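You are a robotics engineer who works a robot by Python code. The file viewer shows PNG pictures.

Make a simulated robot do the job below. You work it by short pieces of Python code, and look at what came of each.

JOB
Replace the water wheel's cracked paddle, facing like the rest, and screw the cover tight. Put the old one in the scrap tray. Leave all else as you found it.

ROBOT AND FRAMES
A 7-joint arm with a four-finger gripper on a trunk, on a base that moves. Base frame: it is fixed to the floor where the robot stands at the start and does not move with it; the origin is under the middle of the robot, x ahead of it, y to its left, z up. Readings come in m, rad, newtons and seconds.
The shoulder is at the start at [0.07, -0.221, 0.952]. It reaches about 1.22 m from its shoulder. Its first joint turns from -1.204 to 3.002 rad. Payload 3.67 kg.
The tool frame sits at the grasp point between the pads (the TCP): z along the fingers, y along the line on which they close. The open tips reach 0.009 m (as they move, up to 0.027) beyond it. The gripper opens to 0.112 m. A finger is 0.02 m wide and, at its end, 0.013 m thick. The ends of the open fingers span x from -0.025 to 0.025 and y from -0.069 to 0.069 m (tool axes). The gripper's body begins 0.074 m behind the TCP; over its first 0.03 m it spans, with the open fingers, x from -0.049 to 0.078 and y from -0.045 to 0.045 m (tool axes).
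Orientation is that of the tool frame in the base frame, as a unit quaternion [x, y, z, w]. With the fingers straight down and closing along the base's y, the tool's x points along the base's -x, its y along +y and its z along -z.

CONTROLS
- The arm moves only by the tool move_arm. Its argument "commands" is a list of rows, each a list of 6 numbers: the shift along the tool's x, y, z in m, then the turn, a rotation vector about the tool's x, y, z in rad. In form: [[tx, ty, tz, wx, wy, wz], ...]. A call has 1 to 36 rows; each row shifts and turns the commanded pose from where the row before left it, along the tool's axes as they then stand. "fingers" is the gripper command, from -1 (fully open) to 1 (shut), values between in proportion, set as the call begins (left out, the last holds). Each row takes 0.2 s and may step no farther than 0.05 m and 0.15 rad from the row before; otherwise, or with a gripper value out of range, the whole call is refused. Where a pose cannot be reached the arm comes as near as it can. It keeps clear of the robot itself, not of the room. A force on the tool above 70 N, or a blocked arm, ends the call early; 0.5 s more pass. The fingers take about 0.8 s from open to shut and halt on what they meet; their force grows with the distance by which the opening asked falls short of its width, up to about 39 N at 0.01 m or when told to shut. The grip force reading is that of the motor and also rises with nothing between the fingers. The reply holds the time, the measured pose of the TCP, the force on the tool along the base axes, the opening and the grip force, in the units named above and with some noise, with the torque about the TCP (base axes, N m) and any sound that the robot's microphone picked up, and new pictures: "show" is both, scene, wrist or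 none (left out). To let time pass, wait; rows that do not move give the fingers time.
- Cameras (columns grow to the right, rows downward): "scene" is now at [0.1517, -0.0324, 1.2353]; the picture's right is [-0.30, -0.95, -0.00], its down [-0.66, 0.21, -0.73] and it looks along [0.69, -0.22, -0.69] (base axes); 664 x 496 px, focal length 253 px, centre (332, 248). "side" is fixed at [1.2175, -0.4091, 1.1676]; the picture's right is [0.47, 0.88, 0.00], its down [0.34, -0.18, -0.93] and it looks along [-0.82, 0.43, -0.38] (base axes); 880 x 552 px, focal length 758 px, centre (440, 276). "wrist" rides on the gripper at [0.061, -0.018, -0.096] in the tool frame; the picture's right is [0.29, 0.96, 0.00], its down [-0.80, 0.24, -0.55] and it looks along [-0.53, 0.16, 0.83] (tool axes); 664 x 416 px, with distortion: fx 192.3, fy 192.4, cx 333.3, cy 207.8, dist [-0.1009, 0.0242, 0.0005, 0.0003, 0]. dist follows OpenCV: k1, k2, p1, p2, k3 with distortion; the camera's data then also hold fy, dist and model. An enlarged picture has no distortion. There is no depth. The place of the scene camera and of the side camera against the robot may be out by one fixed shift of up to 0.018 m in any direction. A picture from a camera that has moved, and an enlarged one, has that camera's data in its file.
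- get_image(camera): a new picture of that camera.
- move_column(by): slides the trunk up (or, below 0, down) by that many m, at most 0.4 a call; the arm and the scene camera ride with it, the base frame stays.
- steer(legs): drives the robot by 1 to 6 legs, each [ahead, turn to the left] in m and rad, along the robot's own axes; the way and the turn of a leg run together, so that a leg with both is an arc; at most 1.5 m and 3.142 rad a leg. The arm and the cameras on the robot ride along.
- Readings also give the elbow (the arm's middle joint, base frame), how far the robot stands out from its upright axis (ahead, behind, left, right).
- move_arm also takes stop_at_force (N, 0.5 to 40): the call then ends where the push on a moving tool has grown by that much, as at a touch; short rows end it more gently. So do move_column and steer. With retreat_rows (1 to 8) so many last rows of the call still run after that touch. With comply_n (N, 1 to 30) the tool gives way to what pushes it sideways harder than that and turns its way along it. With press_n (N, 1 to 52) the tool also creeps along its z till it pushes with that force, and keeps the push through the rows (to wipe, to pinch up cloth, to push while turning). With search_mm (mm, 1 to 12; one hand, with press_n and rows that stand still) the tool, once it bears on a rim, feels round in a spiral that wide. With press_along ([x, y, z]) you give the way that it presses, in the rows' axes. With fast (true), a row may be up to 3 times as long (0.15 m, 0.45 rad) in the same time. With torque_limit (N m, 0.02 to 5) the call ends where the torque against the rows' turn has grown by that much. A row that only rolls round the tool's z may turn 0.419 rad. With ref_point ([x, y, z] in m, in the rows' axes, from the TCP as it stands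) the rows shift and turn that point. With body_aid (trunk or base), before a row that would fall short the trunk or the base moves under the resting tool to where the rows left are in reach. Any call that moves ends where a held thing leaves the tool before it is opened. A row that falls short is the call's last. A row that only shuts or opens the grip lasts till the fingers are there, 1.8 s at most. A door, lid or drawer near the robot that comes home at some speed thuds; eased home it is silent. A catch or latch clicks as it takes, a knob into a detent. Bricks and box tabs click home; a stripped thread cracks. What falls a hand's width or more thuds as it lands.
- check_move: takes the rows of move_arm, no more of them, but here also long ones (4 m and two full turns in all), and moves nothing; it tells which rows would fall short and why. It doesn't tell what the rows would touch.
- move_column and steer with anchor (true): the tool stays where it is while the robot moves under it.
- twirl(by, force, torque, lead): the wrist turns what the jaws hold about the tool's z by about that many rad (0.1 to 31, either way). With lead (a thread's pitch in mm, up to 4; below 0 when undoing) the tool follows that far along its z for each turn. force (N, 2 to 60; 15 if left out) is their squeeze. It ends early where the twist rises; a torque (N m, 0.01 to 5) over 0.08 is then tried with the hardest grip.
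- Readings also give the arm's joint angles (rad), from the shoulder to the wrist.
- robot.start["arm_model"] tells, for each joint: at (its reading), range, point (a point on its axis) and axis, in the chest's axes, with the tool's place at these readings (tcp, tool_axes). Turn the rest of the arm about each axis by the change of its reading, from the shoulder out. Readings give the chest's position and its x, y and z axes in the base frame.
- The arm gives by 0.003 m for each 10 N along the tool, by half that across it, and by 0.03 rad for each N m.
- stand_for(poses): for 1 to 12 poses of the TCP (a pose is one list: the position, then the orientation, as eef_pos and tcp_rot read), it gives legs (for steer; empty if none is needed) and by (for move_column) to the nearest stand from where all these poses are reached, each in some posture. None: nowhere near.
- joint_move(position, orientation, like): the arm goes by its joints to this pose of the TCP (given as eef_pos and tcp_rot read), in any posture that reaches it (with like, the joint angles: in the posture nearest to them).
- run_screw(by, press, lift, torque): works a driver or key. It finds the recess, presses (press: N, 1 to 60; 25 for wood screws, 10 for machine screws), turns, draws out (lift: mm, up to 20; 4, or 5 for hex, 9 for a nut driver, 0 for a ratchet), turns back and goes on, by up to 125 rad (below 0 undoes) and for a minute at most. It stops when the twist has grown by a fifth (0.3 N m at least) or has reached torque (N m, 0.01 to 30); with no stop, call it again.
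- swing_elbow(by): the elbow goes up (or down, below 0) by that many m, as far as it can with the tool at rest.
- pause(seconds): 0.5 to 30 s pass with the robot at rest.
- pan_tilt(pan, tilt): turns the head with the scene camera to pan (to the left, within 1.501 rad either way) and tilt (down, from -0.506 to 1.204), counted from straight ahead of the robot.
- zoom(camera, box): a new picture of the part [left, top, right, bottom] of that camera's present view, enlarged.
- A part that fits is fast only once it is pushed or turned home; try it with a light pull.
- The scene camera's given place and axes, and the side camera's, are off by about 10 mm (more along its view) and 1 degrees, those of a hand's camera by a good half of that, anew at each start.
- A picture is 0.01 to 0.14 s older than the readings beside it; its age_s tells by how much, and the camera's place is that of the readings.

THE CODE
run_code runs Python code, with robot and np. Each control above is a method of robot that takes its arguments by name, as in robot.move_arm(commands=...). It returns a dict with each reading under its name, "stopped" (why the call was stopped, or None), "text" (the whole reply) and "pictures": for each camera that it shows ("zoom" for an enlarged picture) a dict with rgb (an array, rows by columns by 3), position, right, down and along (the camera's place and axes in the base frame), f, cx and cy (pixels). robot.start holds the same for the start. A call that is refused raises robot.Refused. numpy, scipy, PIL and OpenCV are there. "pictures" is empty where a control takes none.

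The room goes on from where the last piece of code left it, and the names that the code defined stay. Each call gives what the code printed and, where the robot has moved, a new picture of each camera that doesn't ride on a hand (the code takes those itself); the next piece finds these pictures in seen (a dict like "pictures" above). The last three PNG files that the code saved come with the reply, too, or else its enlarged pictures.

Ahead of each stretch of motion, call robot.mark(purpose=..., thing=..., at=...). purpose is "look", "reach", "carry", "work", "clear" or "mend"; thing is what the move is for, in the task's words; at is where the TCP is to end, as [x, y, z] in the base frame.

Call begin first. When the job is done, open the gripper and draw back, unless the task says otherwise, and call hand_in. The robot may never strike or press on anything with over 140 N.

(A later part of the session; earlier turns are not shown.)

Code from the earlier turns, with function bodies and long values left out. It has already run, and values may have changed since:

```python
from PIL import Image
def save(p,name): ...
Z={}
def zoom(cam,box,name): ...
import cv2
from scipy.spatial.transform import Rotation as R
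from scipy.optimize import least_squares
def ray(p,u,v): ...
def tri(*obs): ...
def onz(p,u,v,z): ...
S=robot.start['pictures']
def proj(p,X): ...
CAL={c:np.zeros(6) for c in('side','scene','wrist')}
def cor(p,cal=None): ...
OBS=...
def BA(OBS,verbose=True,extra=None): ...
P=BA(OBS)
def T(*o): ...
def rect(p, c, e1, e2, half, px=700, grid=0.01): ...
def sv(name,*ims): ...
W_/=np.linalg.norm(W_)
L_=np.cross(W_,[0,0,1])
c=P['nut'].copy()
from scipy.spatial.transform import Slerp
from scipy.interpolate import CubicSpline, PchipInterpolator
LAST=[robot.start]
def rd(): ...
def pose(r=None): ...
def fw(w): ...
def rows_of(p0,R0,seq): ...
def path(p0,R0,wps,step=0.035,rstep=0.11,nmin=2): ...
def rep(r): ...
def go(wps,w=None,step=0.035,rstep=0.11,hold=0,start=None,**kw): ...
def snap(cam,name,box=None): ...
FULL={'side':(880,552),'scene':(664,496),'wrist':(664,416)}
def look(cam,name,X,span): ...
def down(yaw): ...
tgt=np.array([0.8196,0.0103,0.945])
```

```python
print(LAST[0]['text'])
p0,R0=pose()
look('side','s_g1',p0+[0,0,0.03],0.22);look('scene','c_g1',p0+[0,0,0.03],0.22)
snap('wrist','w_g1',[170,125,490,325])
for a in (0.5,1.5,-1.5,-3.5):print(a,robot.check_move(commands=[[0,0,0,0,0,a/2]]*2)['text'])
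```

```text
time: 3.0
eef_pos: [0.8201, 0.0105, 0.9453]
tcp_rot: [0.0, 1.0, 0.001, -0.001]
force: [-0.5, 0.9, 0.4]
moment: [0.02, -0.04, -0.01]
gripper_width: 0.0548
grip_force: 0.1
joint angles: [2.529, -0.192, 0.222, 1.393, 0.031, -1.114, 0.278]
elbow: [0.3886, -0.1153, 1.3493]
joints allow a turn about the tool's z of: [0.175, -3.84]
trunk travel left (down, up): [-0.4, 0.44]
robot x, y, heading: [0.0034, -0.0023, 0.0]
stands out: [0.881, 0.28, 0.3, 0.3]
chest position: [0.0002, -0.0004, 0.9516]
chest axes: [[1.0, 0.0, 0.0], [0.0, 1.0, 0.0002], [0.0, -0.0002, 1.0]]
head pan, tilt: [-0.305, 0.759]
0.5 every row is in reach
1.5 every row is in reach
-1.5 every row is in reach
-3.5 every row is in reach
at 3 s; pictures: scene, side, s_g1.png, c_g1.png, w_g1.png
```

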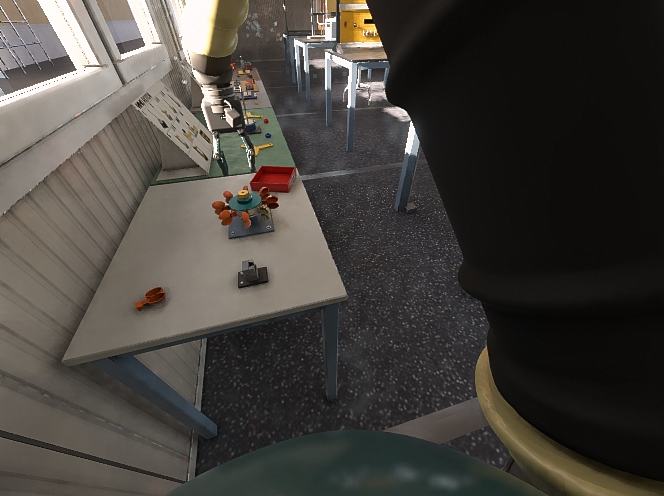

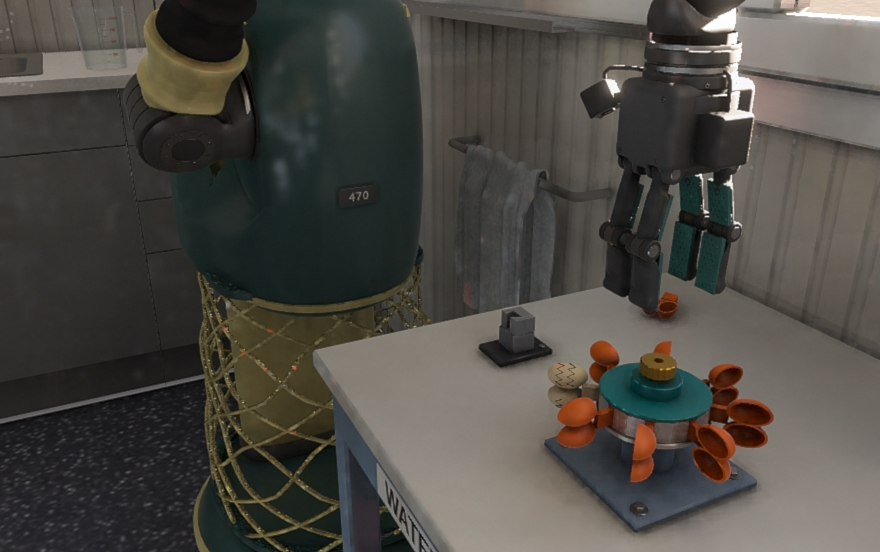

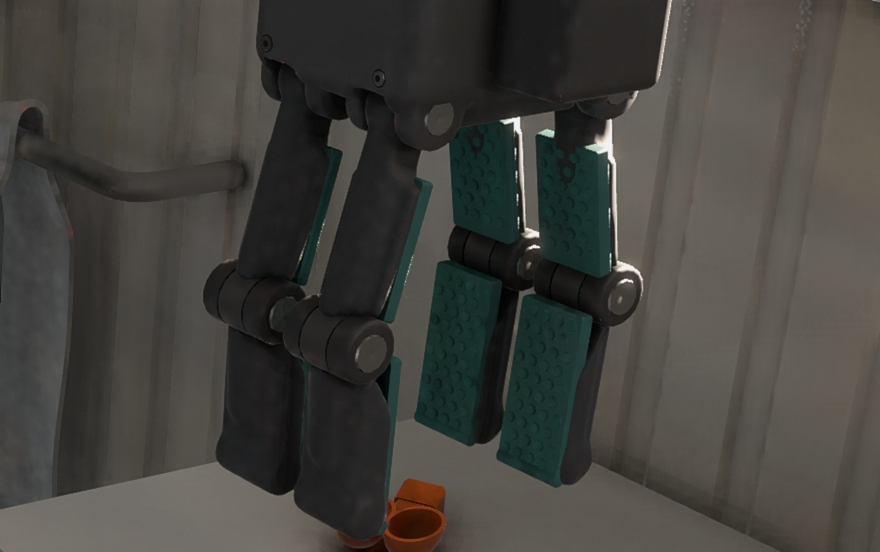

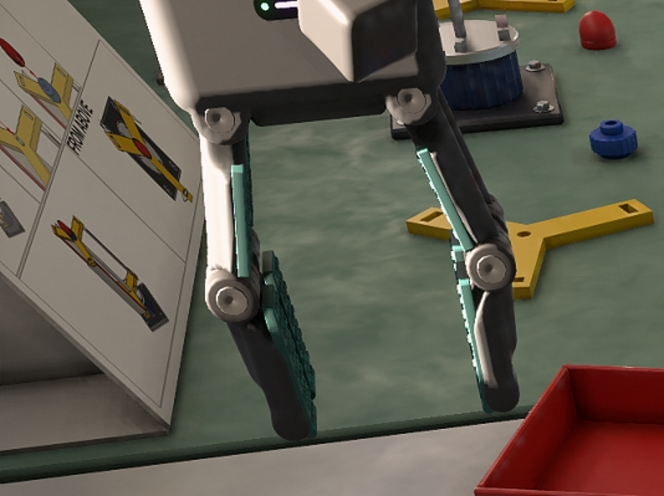

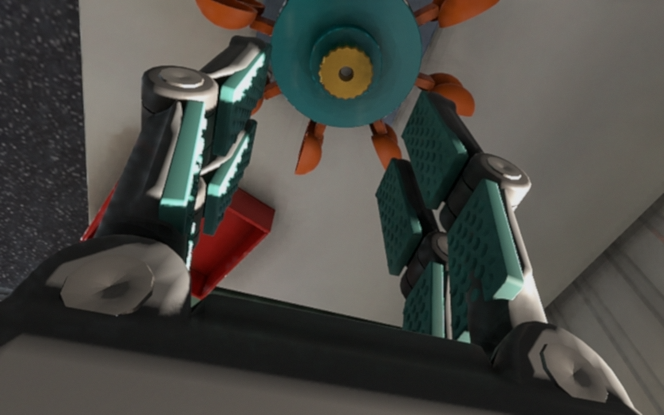

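```python
for n in Z:
    if 'eef' not in Z[n]: Z[n]['eef']=(np.array(robot.start['eef_pos']),np.array(robot.start['tcp_rot']))
G=dict(xk=0.026,xp=0.026,yp=0.027,zp=-0.07,yk0=0.066,zk0=-0.035,yk1=0.037,zk1=-0.02,zt1=0.026,xo=0.025,xi=0.005,yt1=0.0274)
GS=dict(zt1=(0.026,0.001),xo=(0.025,0.0005),yt1=(0.0274,0.0005))
def K(sx,sy,i): return lambda g:[sx*g['xk'],sy*g['yk%d'%i],g['zk%d'%i]]
def PV(sx,sy): return lambda g:[sx*g['xp'],sy*g['yp'],g['zp']]
def TP(sx,k,sy): return lambda g:[sx*g[k],sy*g['yt1'],g['zt1']]
TOBS=[(K(-1,-1,1),'s_g1',372,353),(K(-1,1,1),'s_g1',624,296),(PV(-1,-1),'s_g1',439,119),
(K(1,1,1),'c_g1',230,299),(K(1,-1,1),'c_g1',489,267),(PV(1,1),'c_g1',219,122),(PV(1,-1),'c_g1',410,105),
(K(1,-1,1),'w_g1',178,78),(K(1,1,1),'w_g1',503,169),(PV(1,-1),'w_g1',110,288),(PV(1,1),'w_g1',574,372),
(TP(-1,'xo',1),'s_g1',556,488),(TP(-1,'xi',1),'s_g1',496,460),(TP(1,'xi',1),'s_g1',469,445),(TP(1,'xo',1),'s_g1',415,419),
(TP(1,'xo',1),'w_g1',420,92),(TP(1,'xi',1),'w_g1',402,137),(TP(-1,'xi',1),'w_g1',391,159),(TP(-1,'xo',1),'w_g1',376,195),
(K(-1,-1,0),'s_grip',139,300),(K(-1,1,0),'s_grip',727,252),(PV(-1,-1),'s_grip',302,120),(PV(-1,1),'s_grip',548,107),
(PV(1,1),'c_grip',311,187),(PV(1,-1),'c_grip',449,178),(K(1,1,0),'c_grip',201,311),(K(1,-1,0),'c_grip',518,274)]
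OBS+=[('nut','w_1z',365.5,269),('boltA','w_1z',490,148),('boltA','c_wheel',231,450)]
def BA2(verbose=True):
    ids=sorted({o[0] for o in OBS});cams=list(CAL);gk=list(G)
    X0=[tri(*[(cor(Z[o[1]]),o[2],o[3]) for o in OBS if o[0]==i])[0] for i in ids]
    x0=np.r_[np.concatenate([CAL[c] for c in cams]),[G[k] for k in gk],np.ravel(X0)];ng=len(gk)
    sig={'side':[.012,.012,.015,.015,.015,.015],'scene':[.012,.012,.015,.015,.015,.015],'wrist':[.004,.004,.005,.008,.008,.008]}
    names={o[1] for o in OBS+TOBS}
    TR={n:R.from_quat(Z[n]['eef'][1]).as_matrix() for n in names}
    def f(x):
        cal={c:x[6*i:6*i+6] for i,c in enumerate(cams)};g=dict(zip(gk,x[18:18+ng]));P=dict(zip(ids,x[18+ng:].reshape(-1,3)))
        cc={n:cor(Z[n],cal) for n in names};r=[]
        for o in OBS+TOBS:
            p=cc[o[1]];X=P[o[0]] if isinstance(o[0],str) else Z[o[1]]['eef'][0]+TR[o[1]]@np.array(o[0](g))
            d=np.linalg.norm(X-p['position']);s=np.hypot(1.5,0.0003*p['f']/d)
            r+=list((proj(p,X)[0]-o[2:4])/s)
        for c in cams:r+=list(cal[c]/sig[c])
        for k,(m,s) in GS.items():r.append((g[k]-m)/s)
        return np.array(r)
    s=least_squares(f,x0,loss='soft_l1',f_scale=2,x_scale=0.001)
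    for i,c in enumerate(cams):CAL[c]=s.x[6*i:6*i+6]
    G.update(zip(gk,s.x[18:18+ng]));P=dict(zip(ids,s.x[18+ng:].reshape(-1,3)))
    if verbose:
        print(CAL);print({k:round(float(v),4) for k,v in G.items()});[print(k,v) for k,v in P.items()]
        A=OBS+TOBS;r=f(s.x)[:2*len(A)].reshape(-1,2);print('rms',np.sqrt((r**2).mean()),'big res',[(o[0] if isinstance(o[0],str) else 'tool',o[1:],e.round(1).tolist()) for o,e in zip(A,r) if np.linalg.norm(e)>1.8])
    return P
P=BA2()
```

```text
{'side': array([ 0.0096,  0.0073,  0.0039, -0.0032,  0.0009,  0.0092]), 'scene': array([ 0.0001,  0.0068,  0.0052, -0.0003,  0.0029,  0.003 ]), 'wrist': array([ 0.0055,  0.0025, -0.0044,  0.012 , -0.002 , -0.0023])}
{'xk': 0.0263, 'xp': 0.0261, 'yp': 0.0279, 'zp': -0.0766, 'yk0': 0.0686, 'zk0': -0.0393, 'yk1': 0.0406, 'zk1': -0.0232, 'zt1': 0.0261, 'xo': 0.0249, 'xi': 0.0051, 'yt1': 0.0278}
boltA [0.7679 0.0696 0.7597]
cupA [0.5818 0.236  0.7637]
cupB [0.6006 0.2452 0.7634]
hA [0.6032 0.044  0.7971]
hB [0.5732 0.0447 0.798 ]
hbolt [0.6036 0.0546 0.7597]
nut [0.8165 0.0173 0.853 ]
t1 [ 0.4753 -0.1706  0.7504]
t2 [0.4942 0.3886 0.7495]
rms 0.505523577561132 big res [('tool', ('c_grip', 518, 274), [0.7, 1.8])]
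at 3 s; pictures: none, as the robot has not moved
```

```python
C=P['nut'].copy()
look('side','s_w1',C+[0,0,-0.025],0.13)
def circ(c,r,n=120):
    a=np.linspace(0,2*np.pi,n);return np.c_[c[0]+r*np.cos(a),c[1]+r*np.sin(a),np.full(n,c[2])]
def draw(name,lines,out=None,gam=0.75,scale=1):
    p=cor(Z[name]);im=(255*(p['rgb']/255.)**gam).astype(np.uint8)
    if scale!=1: im=cv2.resize(im,None,fx=scale,fy=scale,interpolation=cv2.INTER_CUBIC)
    im=np.ascontiguousarray(im)
    cols=[(255,255,0),(0,255,255),(255,0,255),(0,255,0),(255,255,255),(80,140,255)]
    for i,l in enumerate(lines):
        uv=proj(p,np.array(l));uv=(uv+0.5)*scale-0.5
        if len(uv)==1: cv2.drawMarker(im,tuple(int(round(a)) for a in uv[0]),cols[i%6],cv2.MARKER_CROSS,12,1)
        else: cv2.polylines(im,[(uv*16).round().astype(np.int32)],False,cols[i%6],1,cv2.LINE_AA,4)
    if out: Image.fromarray(im).save(out+'.png')
    return im
cz=lambda z:[C[0],C[1],z]
ls=[circ(cz(0.853),0.0155),circ(cz(0.841),0.0155),circ(cz(0.837),0.021),circ(cz(0.826),0.021),circ(cz(0.826),0.045)]
draw('s_w1',ls,'d1');draw('w_1z',ls,'d2',scale=1.5);draw('c_wheel',ls,'d3',scale=1.5)
```

```text
at 3 s; pictures: d1.png, d2.png, d3.png
```

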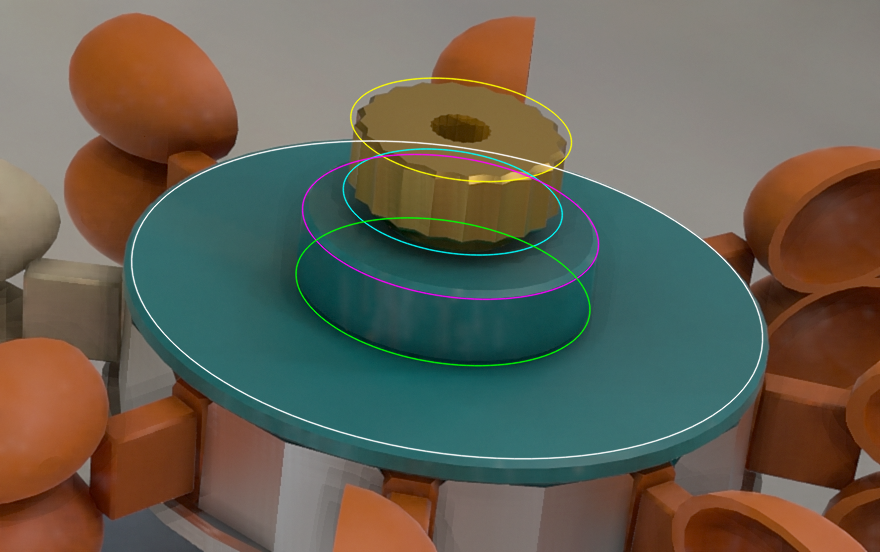

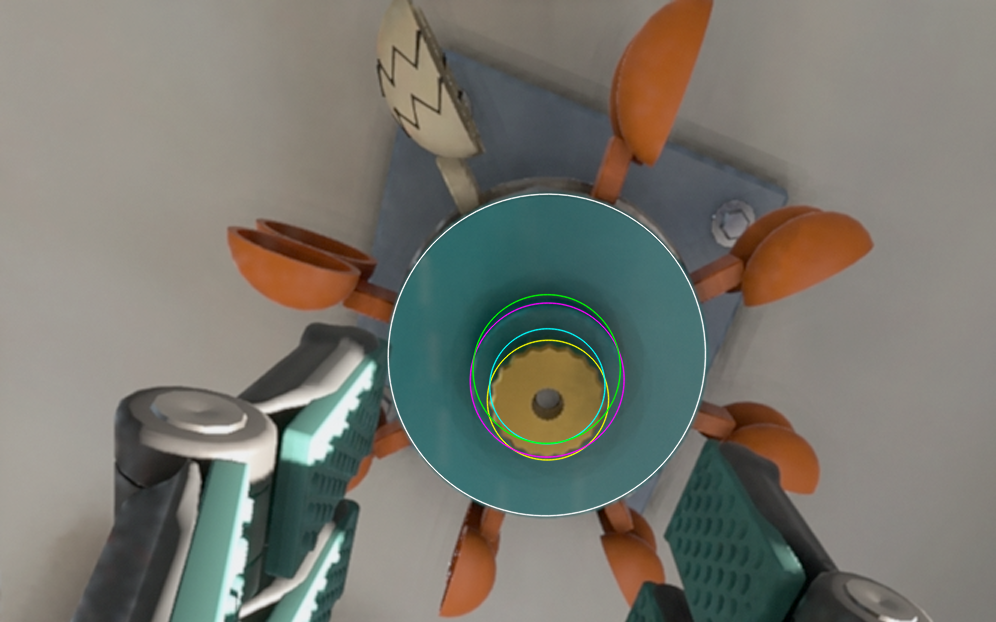

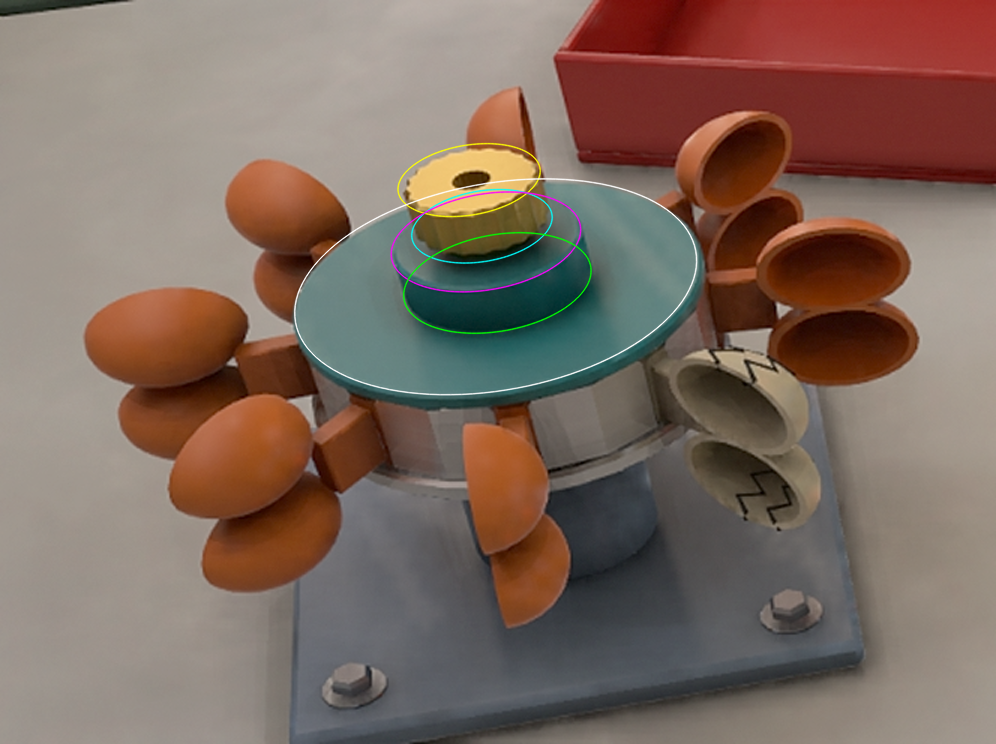

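```python
robot.mark(purpose='reach',thing='cover nut',at=[C[0],C[1],0.868])
go([([C[0],C[1],0.895],down(0)),([C[0],C[1],0.868],down(0))],w=0.042,step=0.02)
look('wrist','w_2z',[C[0],C[1],0.85],0.12);look('side','s_2',C+[0,0,-0.01],0.13)
print(T(('w_2z',332,208),('s_2',440,276))[0])
draw('w_2z',[circ(cz(0.853),0.015),circ(cz(0.853),0.004),circ(cz(0.826),0.045)],'d1')
```

```text
t 4.4 pos [0.8156, 0.0168, 0.8684] rot [0.0, 1.0, 0.001, -0.001] F [0.0, 0.4, 1.0] M [0.02, 0.0, -0.01] w 0.0417 gf 0.0 
 q [2.468, -0.215, 0.22, 1.459, 0.035, -0.983, 0.286] elbow [0.414, -0.1032, 1.3264] stopped None
  > joints allow a turn about the tool's z of: [0.175, -4.014]
[0.8183 0.0161 0.8445]
at 4 s; pictures: scene, side, w_2z.png, s_2.png, d1.png
```

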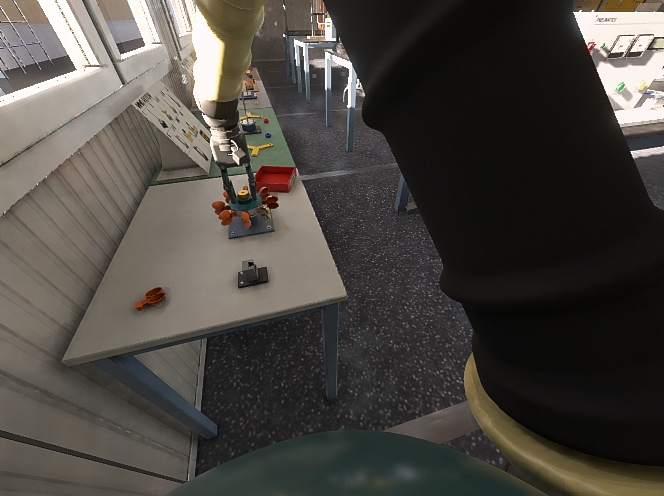

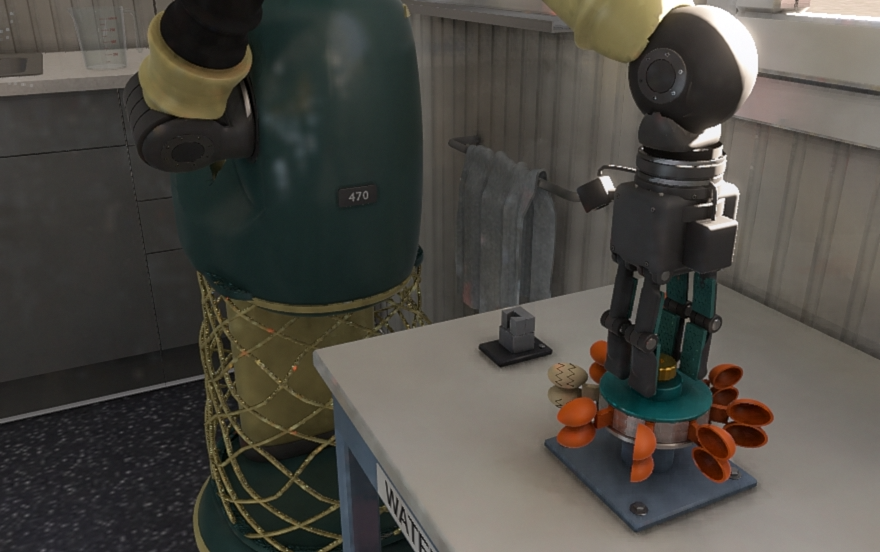

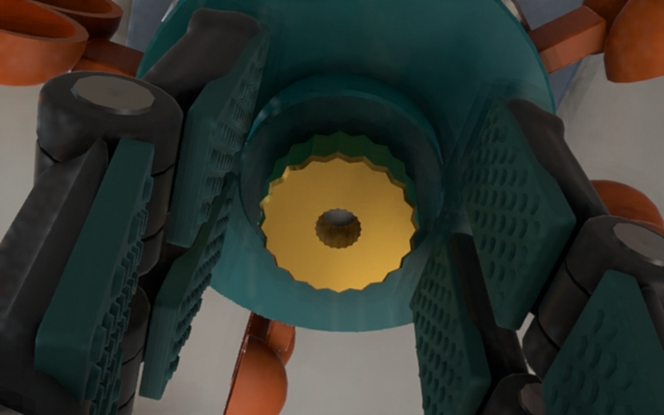

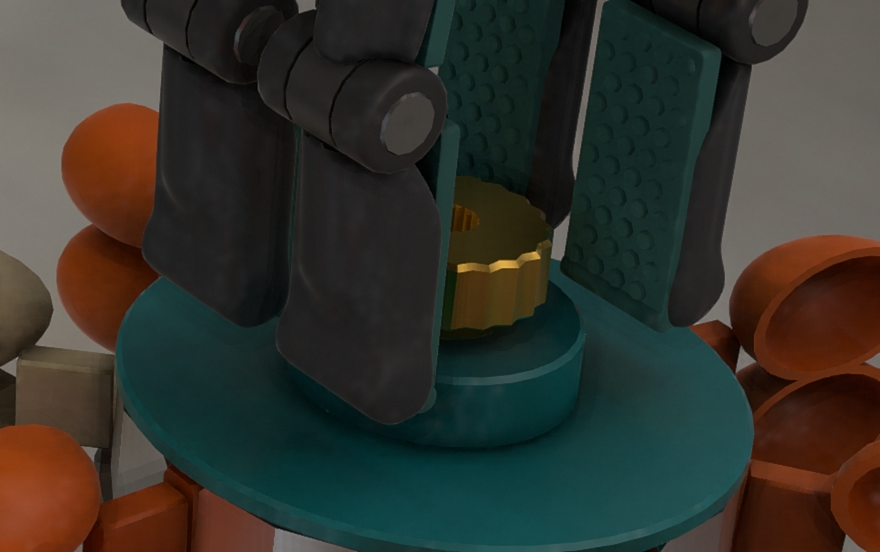

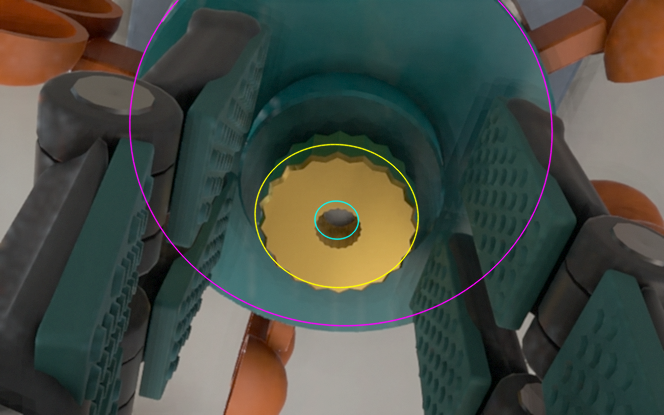

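```python
r=robot.get_image(camera='wrist');print(r.keys())
for i in range(3):
    p=robot.get_image(camera='wrist')['pictures']['wrist'];print(p['position'],p['along'],p['right'])
print(Z['w_2z']['position'])
OBS+=[('nut','w_2z',338.5,228),('nut','s_w1',461,128)]
G.update(yk2=0.034,zk2=-0.022)
TOBS+=[(K(-1,-1,2),'s_2',406,124),(K(1,-1,2),'w_2z',113,92)]
P=BA2();C=P['nut'].copy()
print('joint6',[0.8156,0.0168,0.8684+0.2215]);look('side','s_wr',[0.8156,0.0168,1.04],0.35)
a=np.linspace(0,2*np.pi,80);p=cor(Z['s_wr']);c6=np.array([0.8156,0.0168,0.8684+0.2215]);d=c6-p['position'];d/=np.linalg.norm(d);e1=np.cross(d,[0,0,1]);e1/=np.linalg.norm(e1);e2=np.cross(d,e1)
draw('s_wr',[c6+r*(np.outer(np.cos(a),e1)+np.outer(np.sin(a),e2)) for r in(0.04,0.045,0.05)],'d1');
```

```text
dict_keys(['stopped', 'text', 'taken', 'pictures'])
[ 0.7548 -0.0008  0.9644] [ 0.5286  0.16   -0.8336] [-0.2882  0.9576  0.001 ]
[ 0.7548 -0.0008  0.9644] [ 0.5286  0.16   -0.8336] [-0.2882  0.9576  0.001 ]
[ 0.7548 -0.0008  0.9644] [ 0.5286  0.16   -0.8336] [-0.2882  0.9576  0.001 ]
[ 0.7548 -0.0008  0.9644]
{'side': array([ 0.0114,  0.0058,  0.003 , -0.0061, -0.0016,  0.0079]), 'scene': array([0.0008, 0.009 , 0.0059, 0.0037, 0.0021, 0.002 ]), 'wrist': array([ 0.0056,  0.0021, -0.0048,  0.0082, -0.0033, -0.0052])}
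{'xk': 0.0266, 'xp': 0.0265, 'yp': 0.0279, 'zp': -0.0768, 'yk0': 0.0687, 'zk0': -0.0394, 'yk1': 0.0406, 'zk1': -0.0236, 'zt1': 0.0261, 'xo': 0.025, 'xi': 0.0051, 'yt1': 0.0281, 'yk2': 0.0333, 'zk2': -0.0199}
boltA [0.7685 0.0692 0.7597]
cupA [0.582  0.2354 0.763 ]
cupB [0.6007 0.2446 0.7627]
hA [0.6037 0.0436 0.7966]
hB [0.5737 0.0442 0.7973]
hbolt [0.6042 0.0541 0.7591]
nut [0.8174 0.0174 0.8533]
t1 [ 0.4762 -0.1714  0.7495]
t2 [0.4941 0.3876 0.7484]
rms 0.696112554140885 big res [('nut', ('w_2z', 338.5, 228), [-0.9, -1.9]), ('tool', ('c_grip', 518, 274), [0.7, 2.2]), ('tool', ('s_2', 406, 124), [3.2, 1.4]), ('tool', ('w_2z', 113, 92), [-1.6, 1.3])]
joint6 [0.8156, 0.0168, 1.0898999999999999]
at 4 s; pictures: s_wr.png, d1.png
```

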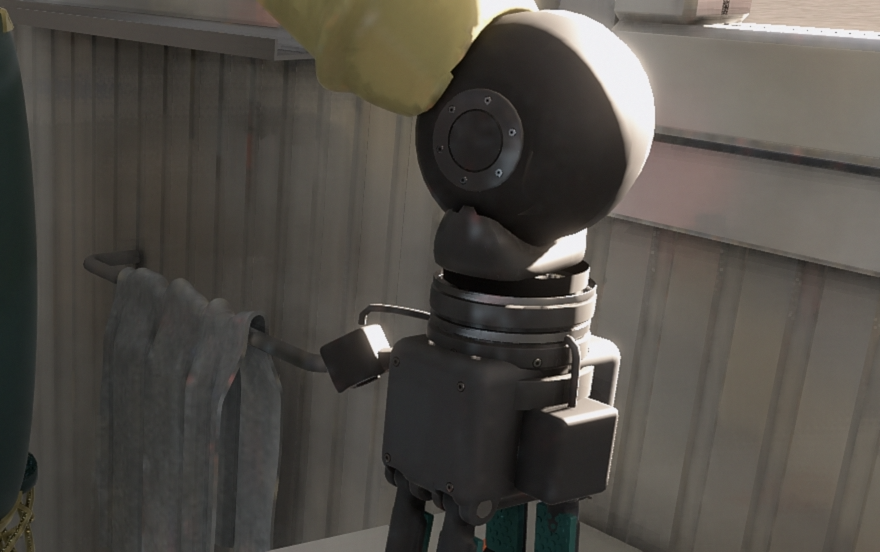

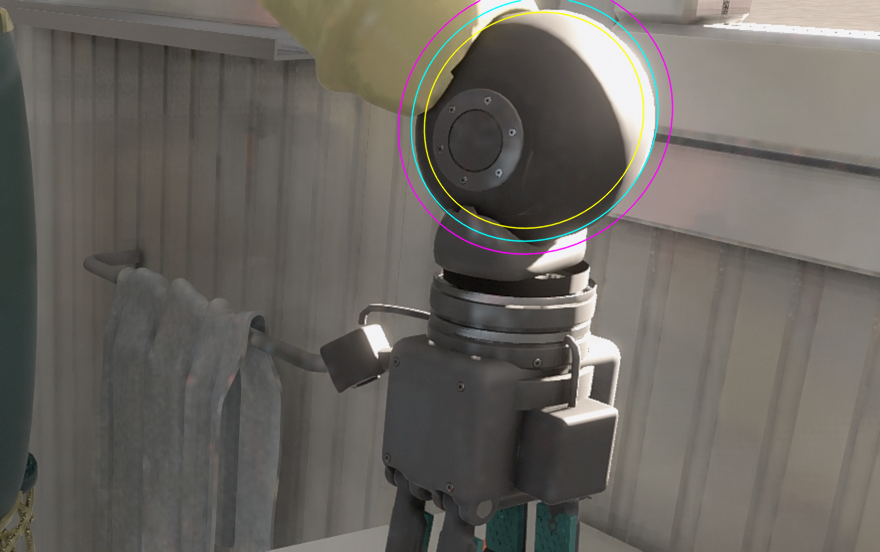

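```python
DP={}
def pk(p): return tuple(np.r_[p['eef'][0],p['eef'][1]].round(5))
_cor0=cor
def cor(p,cal=None,dp=None):
    q=_cor0(p,cal)
    d=(DP if dp is None else dp).get(pk(p)) if 'eef' in p else None
    if d is not None and p['cam']=='wrist':
        Rd=R.from_rotvec(d[3:]).as_matrix();e=p['eef'][0]
        q['position']=e+d[:3]+Rd@(q['position']-e)
        for k in('right','down','along'):q[k]=Rd@q[k]
    return q
def BA3(verbose=True):
    ids=sorted({o[0] for o in OBS});cams=list(CAL);gk=list(G)
    X0=[tri(*[(cor(Z[o[1]]),o[2],o[3]) for o in OBS if o[0]==i])[0] for i in ids]
    names={o[1] for o in OBS+TOBS};pks=sorted({pk(Z[n]) for n in names})
    x0=np.r_[np.concatenate([CAL[c] for c in cams]),[G[k] for k in gk],np.ravel(X0),np.concatenate([DP.get(k,np.zeros(6)) for k in pks])];ng=len(gk);n1=18+ng+3*len(ids)
    sig={'side':[.012,.012,.015,.015,.015,.015],'scene':[.012,.012,.015,.015,.015,.015],'wrist':[.004,.004,.005,.008,.008,.008]}
    TR={n:R.from_quat(Z[n]['eef'][1]).as_matrix() for n in names};PK={n:pk(Z[n]) for n in names}
    def f(x):
        cal={c:x[6*i:6*i+6] for i,c in enumerate(cams)};g=dict(zip(gk,x[18:18+ng]));P=dict(zip(ids,x[18+ng:n1].reshape(-1,3)));dp=dict(zip(pks,x[n1:].reshape(-1,6)))
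        cc={n:cor(Z[n],cal,dp) for n in names};r=[]
        for o in OBS+TOBS:
            p=cc[o[1]]
            if isinstance(o[0],str):X=P[o[0]]
            else:
                d=dp[PK[o[1]]];v=TR[o[1]]@np.array(o[0](g));X=Z[o[1]]['eef'][0]+d[:3]+v+np.cross(d[3:],v)
            d=np.linalg.norm(X-p['position']);s=np.hypot(1.5,0.0002*p['f']/d)
            r+=list((proj(p,X)[0]-o[2:4])/s)
        for c in cams:r+=list(cal[c]/sig[c])
        for k,(m,s) in GS.items():r.append((g[k]-m)/s)
        for k in pks:r+=list(dp[k]/[.0005,.0005,.0005,.002,.002,.002])
        return np.array(r)
    s=least_squares(f,x0,loss='soft_l1',f_scale=2,x_scale=0.001,max_nfev=25)
    for i,c in enumerate(cams):CAL[c]=s.x[6*i:6*i+6]
    G.update(zip(gk,s.x[18:18+ng]));P=dict(zip(ids,s.x[18+ng:n1].reshape(-1,3)));DP.update(zip(pks,s.x[n1:].reshape(-1,6)))
    if verbose:
        print(CAL);print({k:round(float(v),4) for k,v in G.items()});[print(k,v) for k,v in P.items()]
        for k in pks:print('pose',np.array(k[:3]),DP[k]*1000)
        A=OBS+TOBS;r=f(s.x)[:2*len(A)].reshape(-1,2);print('rms',np.sqrt((r**2).mean()),'big res',[(o[0] if isinstance(o[0],str) else 'tool',o[1:],e.round(1).tolist()) for o,e in zip(A,r) if np.linalg.norm(e)>1.8])
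    return P
P=BA3();C=P['nut'].copy()
```

```text
{'side': array([ 0.0113,  0.0069,  0.0023, -0.0045, -0.0008,  0.0075]), 'scene': array([0.0006, 0.0095, 0.0052, 0.0037, 0.0017, 0.0032]), 'wrist': array([ 0.0055,  0.0023, -0.0048,  0.0088, -0.0017, -0.0034])}
{'xk': 0.0266, 'xp': 0.0264, 'yp': 0.028, 'zp': -0.0769, 'yk0': 0.0688, 'zk0': -0.0395, 'yk1': 0.0406, 'zk1': -0.0235, 'zt1': 0.0261, 'xo': 0.025, 'xi': 0.0051, 'yt1': 0.0281, 'yk2': 0.033, 'zk2': -0.0192}
boltA [0.7689 0.0701 0.7595]
cupA [0.582  0.2365 0.7632]
cupB [0.6008 0.2457 0.7629]
hA [0.6036 0.0444 0.7965]
hB [0.5736 0.045  0.7973]
hbolt [0.6041 0.055  0.7591]
nut [0.8176 0.0179 0.8531]
t1 [ 0.4758 -0.1708  0.7493]
t2 [0.4941 0.3889 0.7489]
pose [ 0.6648 -0.3115  1.037 ] [ 0.072  -0.1496 -0.3427 -0.6314  0.0287  0.1168]
pose [0.8156 0.0168 0.8684] [-0.7406 -0.3101  0.351  -0.2147 -0.2838 -0.3127]
pose [0.8201 0.0105 0.9453] [ 0.6082  0.4742  0.0196 -0.6097  0.3602 -0.6838]
rms 0.5282411754299194 big res [('tool', ('c_grip', 518, 274), [0.8, 2.0])]
at 4 s; pictures: none, as the robot has not moved
```

```python
for k in ['yk0','zk0','yk1','zk1','yk2','zk2','zt1','yt1']:G.pop(k,None);GS.pop(k,None)
G.update(ell=0.055,dk=0.0131,dt=0.0495,dy=0.0003);GS.update(dy=(0,0.0007))
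WW={0:0.112,1:0.0549,2:0.0418}
def kn(g,w):
    y=w/2+g['dk'];return y,g['zp']+np.sqrt(g['ell']**2-(y-g['yp'])**2)
def K(sx,sy,i): return lambda g:[sx*g['xk'],sy*kn(g,WW[i])[0],kn(g,WW[i])[1]]
def TP(sx,k,sy,i=1): return lambda g:[sx*g[k],sy*(WW[i]/2+g['dy']),kn(g,WW[i])[1]+g['dt']]
TOBS=[(K(-1,-1,1),'s_g1',372,353),(K(-1,1,1),'s_g1',624,296),(PV(-1,-1),'s_g1',439,119),
(K(1,1,1),'c_g1',230,299),(K(1,-1,1),'c_g1',489,267),(PV(1,1),'c_g1',219,122),(PV(1,-1),'c_g1',410,105),
(K(1,-1,1),'w_g1',178,78),(K(1,1,1),'w_g1',503,169),(PV(1,-1),'w_g1',110,288),(PV(1,1),'w_g1',574,372),
(TP(-1,'xo',1),'s_g1',556,488),(TP(-1,'xi',1),'s_g1',496,460),(TP(1,'xi',1),'s_g1',469,445),(TP(1,'xo',1),'s_g1',415,419),
(TP(1,'xo',1),'w_g1',420,92),(TP(1,'xi',1),'w_g1',402,137),(TP(-1,'xi',1),'w_g1',391,159),(TP(-1,'xo',1),'w_g1',376,195),
(K(-1,-1,0),'s_grip',139,300),(K(-1,1,0),'s_grip',727,252),(PV(-1,-1),'s_grip',302,120),(PV(-1,1),'s_grip',548,107),
(PV(1,1),'c_grip',311,187),(PV(1,-1),'c_grip',449,178),(K(1,1,0),'c_grip',201,311),(K(1,-1,0),'c_grip',518,274),
(K(-1,-1,2),'s_2',406,124),(K(1,-1,2),'w_2z',113,92),(TP(-1,'xo',1,2),'s_2',664,333),(TP(-1,'xi',1,2),'s_2',560,271)]
P=BA3();C=P['nut'].copy()
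def tool2w(name,pts):
    e,q=Z[name]['eef'];d=DP.get(pk(Z[name]),np.zeros(6));return e+d[:3]+(R.from_rotvec(d[3:])*R.from_quat(q)).apply(pts)
def gl(name,w):
    y,z=kn(G,w);ls=[]
    for sy in(-1,1):
        for sx in(-1,1):
            ls.append(tool2w(name,np.array([[sx*a,sy*w/2,z+b] for a,b in[(0.005,0.008),(0.025,0.008),(0.025,G['dt']),(0.005,G['dt']),(0.005,0.008)]])))
            ls.append(tool2w(name,np.array([[sx*G['xk'],sy*y,z]])))
    return ls
draw('s_2',gl('s_2',0.0418)+[circ(cz(0.853),0.015)],'d1');draw('w_2z',gl('w_2z',0.0418)+[circ(cz(0.853),0.015),circ(cz(0.853),0.004)],'d2',scale=1.4);
```

```text
{'side': array([ 0.0142,  0.0091,  0.0034, -0.0033, -0.0055,  0.0065]), 'scene': array([0.0016, 0.0118, 0.0072, 0.0059, 0.0006, 0.002 ]), 'wrist': array([ 0.0054,  0.0007, -0.0034,  0.0057, -0.0006, -0.0069])}
{'xk': 0.0269, 'xp': 0.0269, 'yp': 0.028, 'zp': -0.0749, 'xo': 0.0253, 'xi': 0.005, 'ell': 0.0553, 'dk': 0.0129, 'dt': 0.0493, 'dy': 0.0009}
boltA [0.7686 0.0697 0.7581]
cupA [0.5806 0.235  0.7623]
cupB [0.5994 0.2442 0.762 ]
hA [0.6027 0.0436 0.7954]
hB [0.5728 0.0441 0.7961]
hbolt [0.6033 0.0541 0.758 ]
nut [0.8172 0.0177 0.8518]
t1 [ 0.4761 -0.1718  0.7483]
t2 [0.4925 0.3863 0.7483]
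pose [ 0.6648 -0.3115  1.037 ] [ 0.0204  0.0016 -0.1302 -0.3814  0.1096  0.4024]
pose [0.8156 0.0168 0.8684] [-0.1295 -0.3373 -0.4489  1.0004 -0.1297 -0.4992]
pose [0.8201 0.0105 0.9453] [ 0.1043  0.3155  0.698  -0.7213  0.3694 -0.2488]
rms 0.9150404872501521 big res [('tool', ('w_g1', 178, 78), [2.0, -0.5]), ('tool', ('c_grip', 518, 274), [1.2, 2.0]), ('tool', ('w_2z', 113, 92), [-6.4, 3.0])]
at 4 s; pictures: d1.png, d2.png
```

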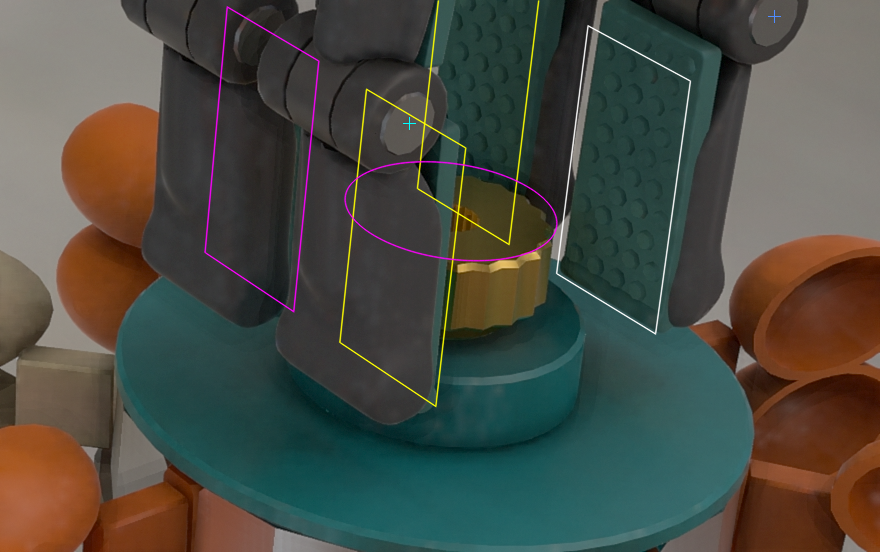

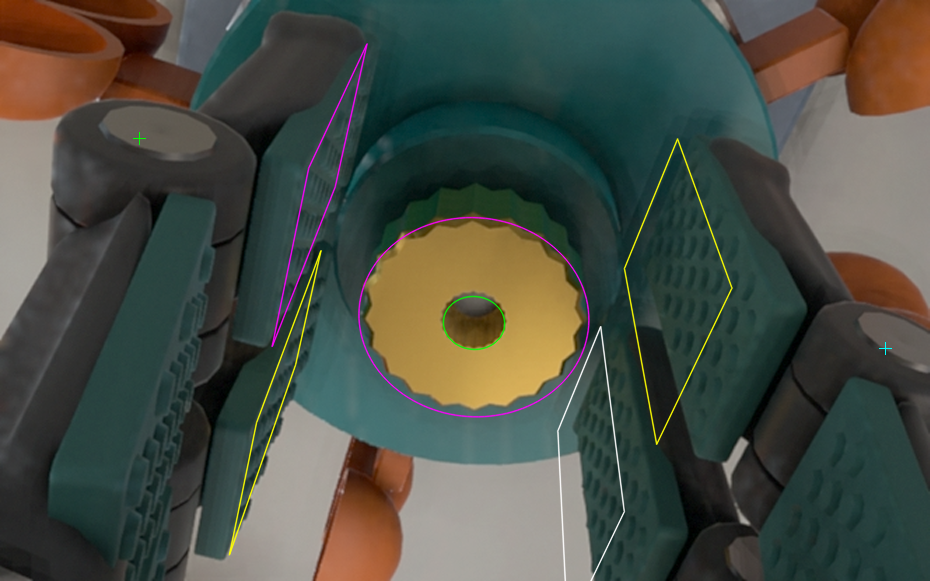

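```python
snap('wrist','w_g2',[170,125,490,325]);look('scene','c_g2',[0.8165,0.017,0.89],0.22);look('side','s_g2',[0.8165,0.017,0.895],0.22)
def gl2(n,w): return gl(n,w)+[tool2w(n,np.array([[sx*G['xp'],sy*G['yp'],G['zp']]])) for sx in(-1,1) for sy in(-1,1)]
sv('d1',draw('w_g1',gl2('w_g1',0.0549),scale=1.3),draw('w_g2',gl2('w_g2',0.0418),scale=1.3))
sv('d2',draw('c_g1',gl2('c_g1',0.0549),scale=1.3),draw('c_g2',gl2('c_g2',0.0418),scale=1.3))
sv('d3',draw('s_g1',gl2('s_g1',0.0549)),draw('s_g2',gl2('s_g2',0.0418)))
```

```text
at 4 s; pictures: d1.png, d2.png, d3.png
```

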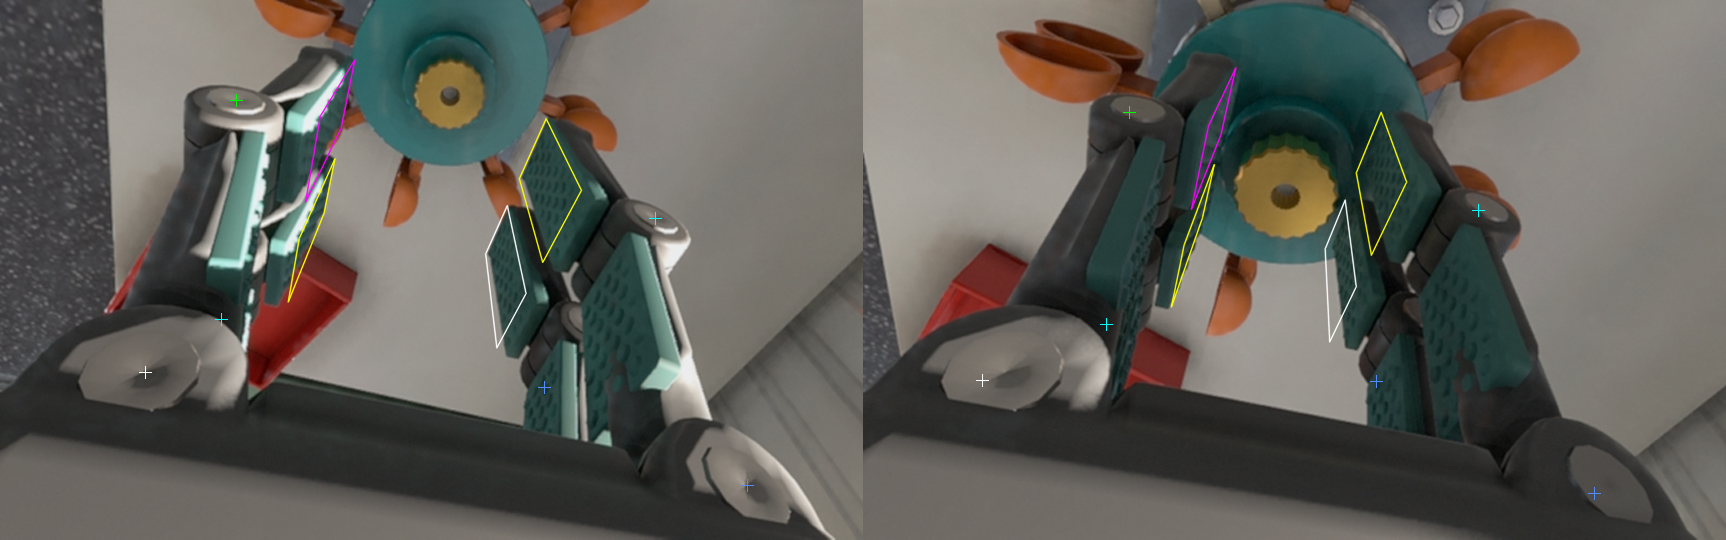

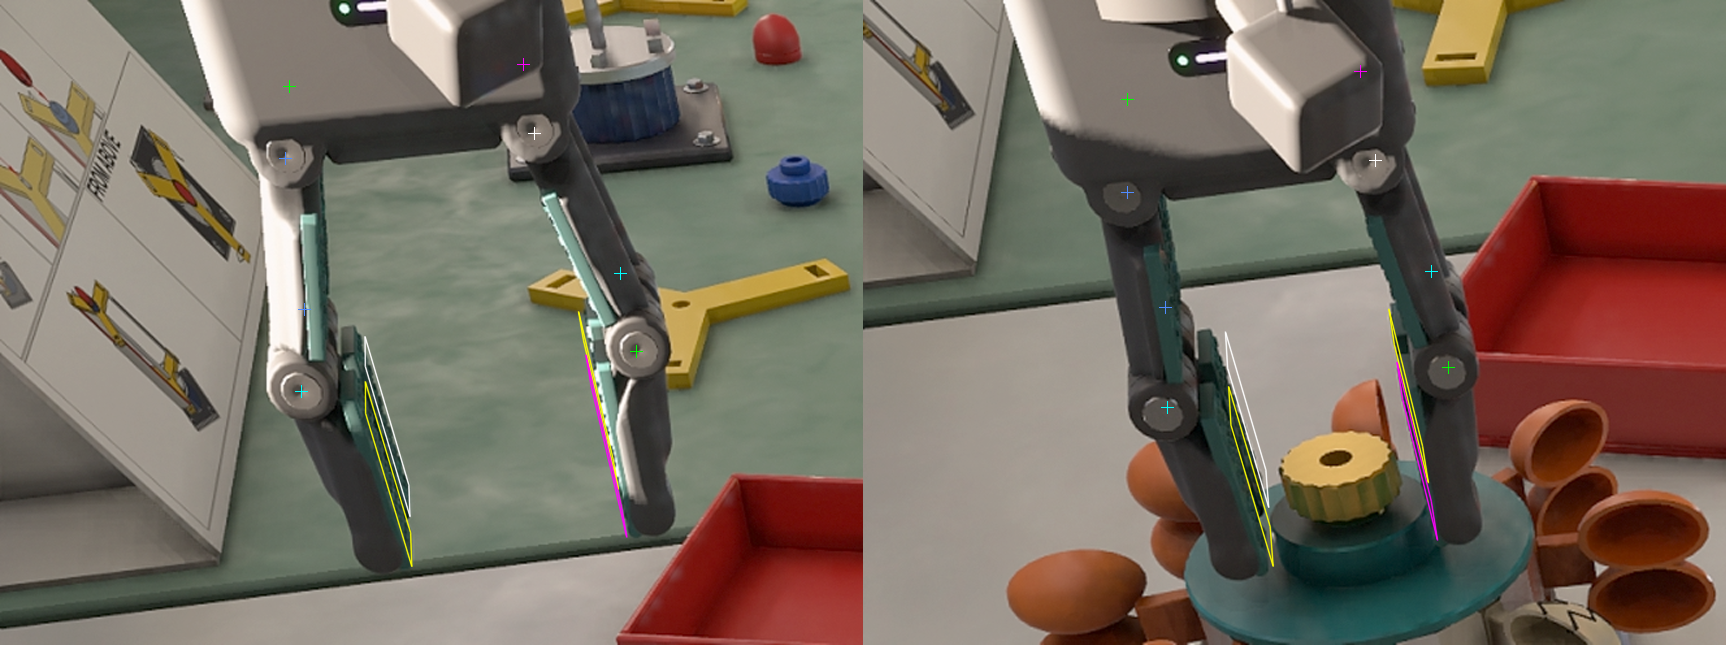

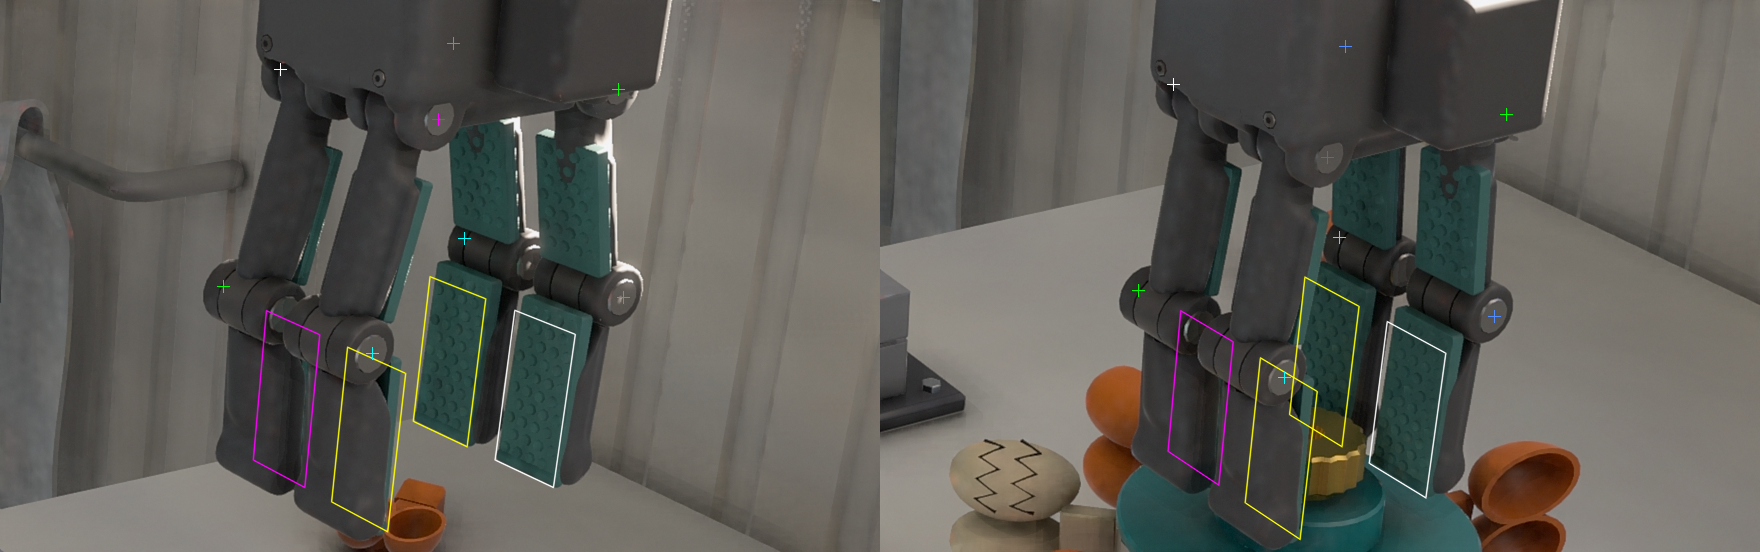

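```python
for n in['w_0','w_g1','w_g2']:
    p=Z[n];e,q=p['eef'];Rt=R.from_quat(q)
    print(n,p['position'],e,Rt.inv().apply(p['position']-e),Rt.inv().apply(p['right']),Rt.inv().apply(p['along']))
AM=robot.start['arm_model']
def fk(q,chest=None):
    M=np.eye(4);pts=[]
    for i in range(7):
        Rr=R.from_rotvec(np.array(AM['axis'][i])/np.linalg.norm(AM['axis'][i])*(q[i]-AM['at'][i])).as_matrix();p=np.array(AM['point'][i])
        pts.append(M[:3,:3]@p+M[:3,3])
        A=np.eye(4);A[:3,:3]=Rr;A[:3,3]=p-Rr@p;M=M@A
    ch=np.array(LAST[0]['chest position'] if chest is None else chest)
    return M[:3,:3]@AM['tcp']+M[:3,3]+ch,M[:3,:3]@np.array(AM['tool_axes']).T,np.array(pts)+ch
print(fk([2.529,-0.192,0.222,1.393,0.031,-1.114,0.278])[0],fk(LAST[0]['joint angles'])[0])
print('cmd deltas',tgt-np.array(robot.start['eef_pos']),np.array([0.8165,0.0173,0.868])-[0.8201,0.0105,0.9453])
print('cam deltas',Z['w_g1']['position']-Z['w_0']['position'],Z['w_g2']['position']-Z['w_g1']['position'])
```

```text
w_0 [ 0.6039 -0.331   1.1327] [ 0.6648 -0.3115  1.037 ] [ 0.0609 -0.0195 -0.0957] [0.2897 0.9571 0.0002] [-0.5298  0.1602  0.8329]
w_g1 [ 0.7601 -0.0088  1.0419] [0.8201 0.0105 0.9453] [ 0.0602 -0.0191 -0.0965] [0.2885 0.9575 0.0006] [-0.5298  0.1591  0.8332]
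w_g2 [ 0.7548 -0.0008  0.9644] [0.8156 0.0168 0.8684] [ 0.061  -0.0174 -0.0959] [0.2882 0.9576 0.0015] [-0.5303  0.1583  0.8329]
[0.82   0.0098 0.946 ] [0.8152 0.0178 0.8674]
cmd deltas [ 0.1548  0.3218 -0.092 ] [-0.0036  0.0068 -0.0773]
cam deltas [ 0.1562  0.3222 -0.0908] [-0.0053  0.008  -0.0775]
at 4 s; pictures: none, as the robot has not moved
```

```python
MP=np.array([0.0608,-0.0184,-0.096])
r_=np.array([0.2888,0.9574,0.0]);a_=np.array([-0.5300,0.1599,0.8329]);MR=np.c_[r_,np.cross(a_,r_),a_];U,_,Vt=np.linalg.svd(MR);MR=U@Vt
def toolpose(p):
    M=np.c_[p['right'],p['down'],p['along']];U,_,Vt=np.linalg.svd(M);Rt=R.from_matrix(U@Vt@MR.T)
    return np.array(p['position'])-Rt.apply(MP),Rt
mp={pk(Z[n]):toolpose(Z[n]) for n in['w_0','w_g1','w_g2']}
for n in Z:
    e,Rt=mp[pk(Z[n])];Z[n]['eef']=(e,Rt.as_quat())
DP.clear()
def now(): return toolpose(robot.get_image(camera='wrist')['pictures']['wrist'])
_snap0=snap
def snap(cam,name,box=None):
    p=_snap0(cam,name,box);e,Rt=now();p['eef']=(e,Rt.as_quat());return p
TOBS+=[(K(1,-1,2),'w_g2',(1137-863)/1.3,108/1.3),(K(1,1,2),'w_g2',(1487-863)/1.3,211/1.3),(K(1,1,2),'c_g2',(1163-863)/1.3,413/1.3),(K(1,-1,2),'c_g2',(1446-863)/1.3,371/1.3),
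(PV(1,1),'c_g2',(1122-863)/1.3,197/1.3),(PV(-1,-1),'s_g2',1328-880,158),(K(-1,1,2),'s_g2',1493-880,314),(K(-1,-1,2),'s_g2',1283-880,378)]
OBS+=[('boltA','w_g2',(1446-863)/1.3,15/1.3)]
P=BA3();C=P['nut'].copy();print(now()[0],now()[1].as_quat())
```

```text
{'side': array([ 0.0122,  0.0094,  0.0024, -0.0036, -0.003 ,  0.0054]), 'scene': array([0.0015, 0.0127, 0.0072, 0.0071, 0.0009, 0.0044]), 'wrist': array([ 0.0046,  0.0013, -0.0031,  0.0073, -0.0006, -0.0058])}
{'xk': 0.0265, 'xp': 0.0266, 'yp': 0.028, 'zp': -0.0745, 'xo': 0.0252, 'xi': 0.005, 'ell': 0.0554, 'dk': 0.0132, 'dt': 0.0492, 'dy': 0.0008}
boltA [0.7692 0.0691 0.7582]
cupA [0.5816 0.2352 0.7623]
cupB [0.6004 0.2444 0.762 ]
hA [0.6034 0.0436 0.7951]
hB [0.5734 0.0441 0.7959]
hbolt [0.604  0.0541 0.7578]
nut [0.8179 0.0171 0.8518]
t1 [ 0.4763 -0.1718  0.7475]
t2 [0.4937 0.3867 0.7484]
pose [ 0.6647 -0.3126  1.0367] [-0.0031  0.003   0.0486 -0.3776 -0.1493  0.306 ]
pose [0.8155 0.0176 0.8683] [-0.1884 -0.4818 -0.7063  2.2691 -0.11   -0.3795]
pose [0.8207 0.0097 0.9458] [ 0.1879  0.4576  0.6811 -0.6805  0.2055 -0.0831]
rms 0.6085255027110911 big res [('tool', ('c_g1', 410, 105), [0.0, -2.0]), ('tool', ('c_grip', 518, 274), [1.2, 1.6])]
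[0.8154 0.0176 0.8683] [ 0.0003  1.      0.0003 -0.0009]
at 4 s; pictures: none, as the robot has not moved
```

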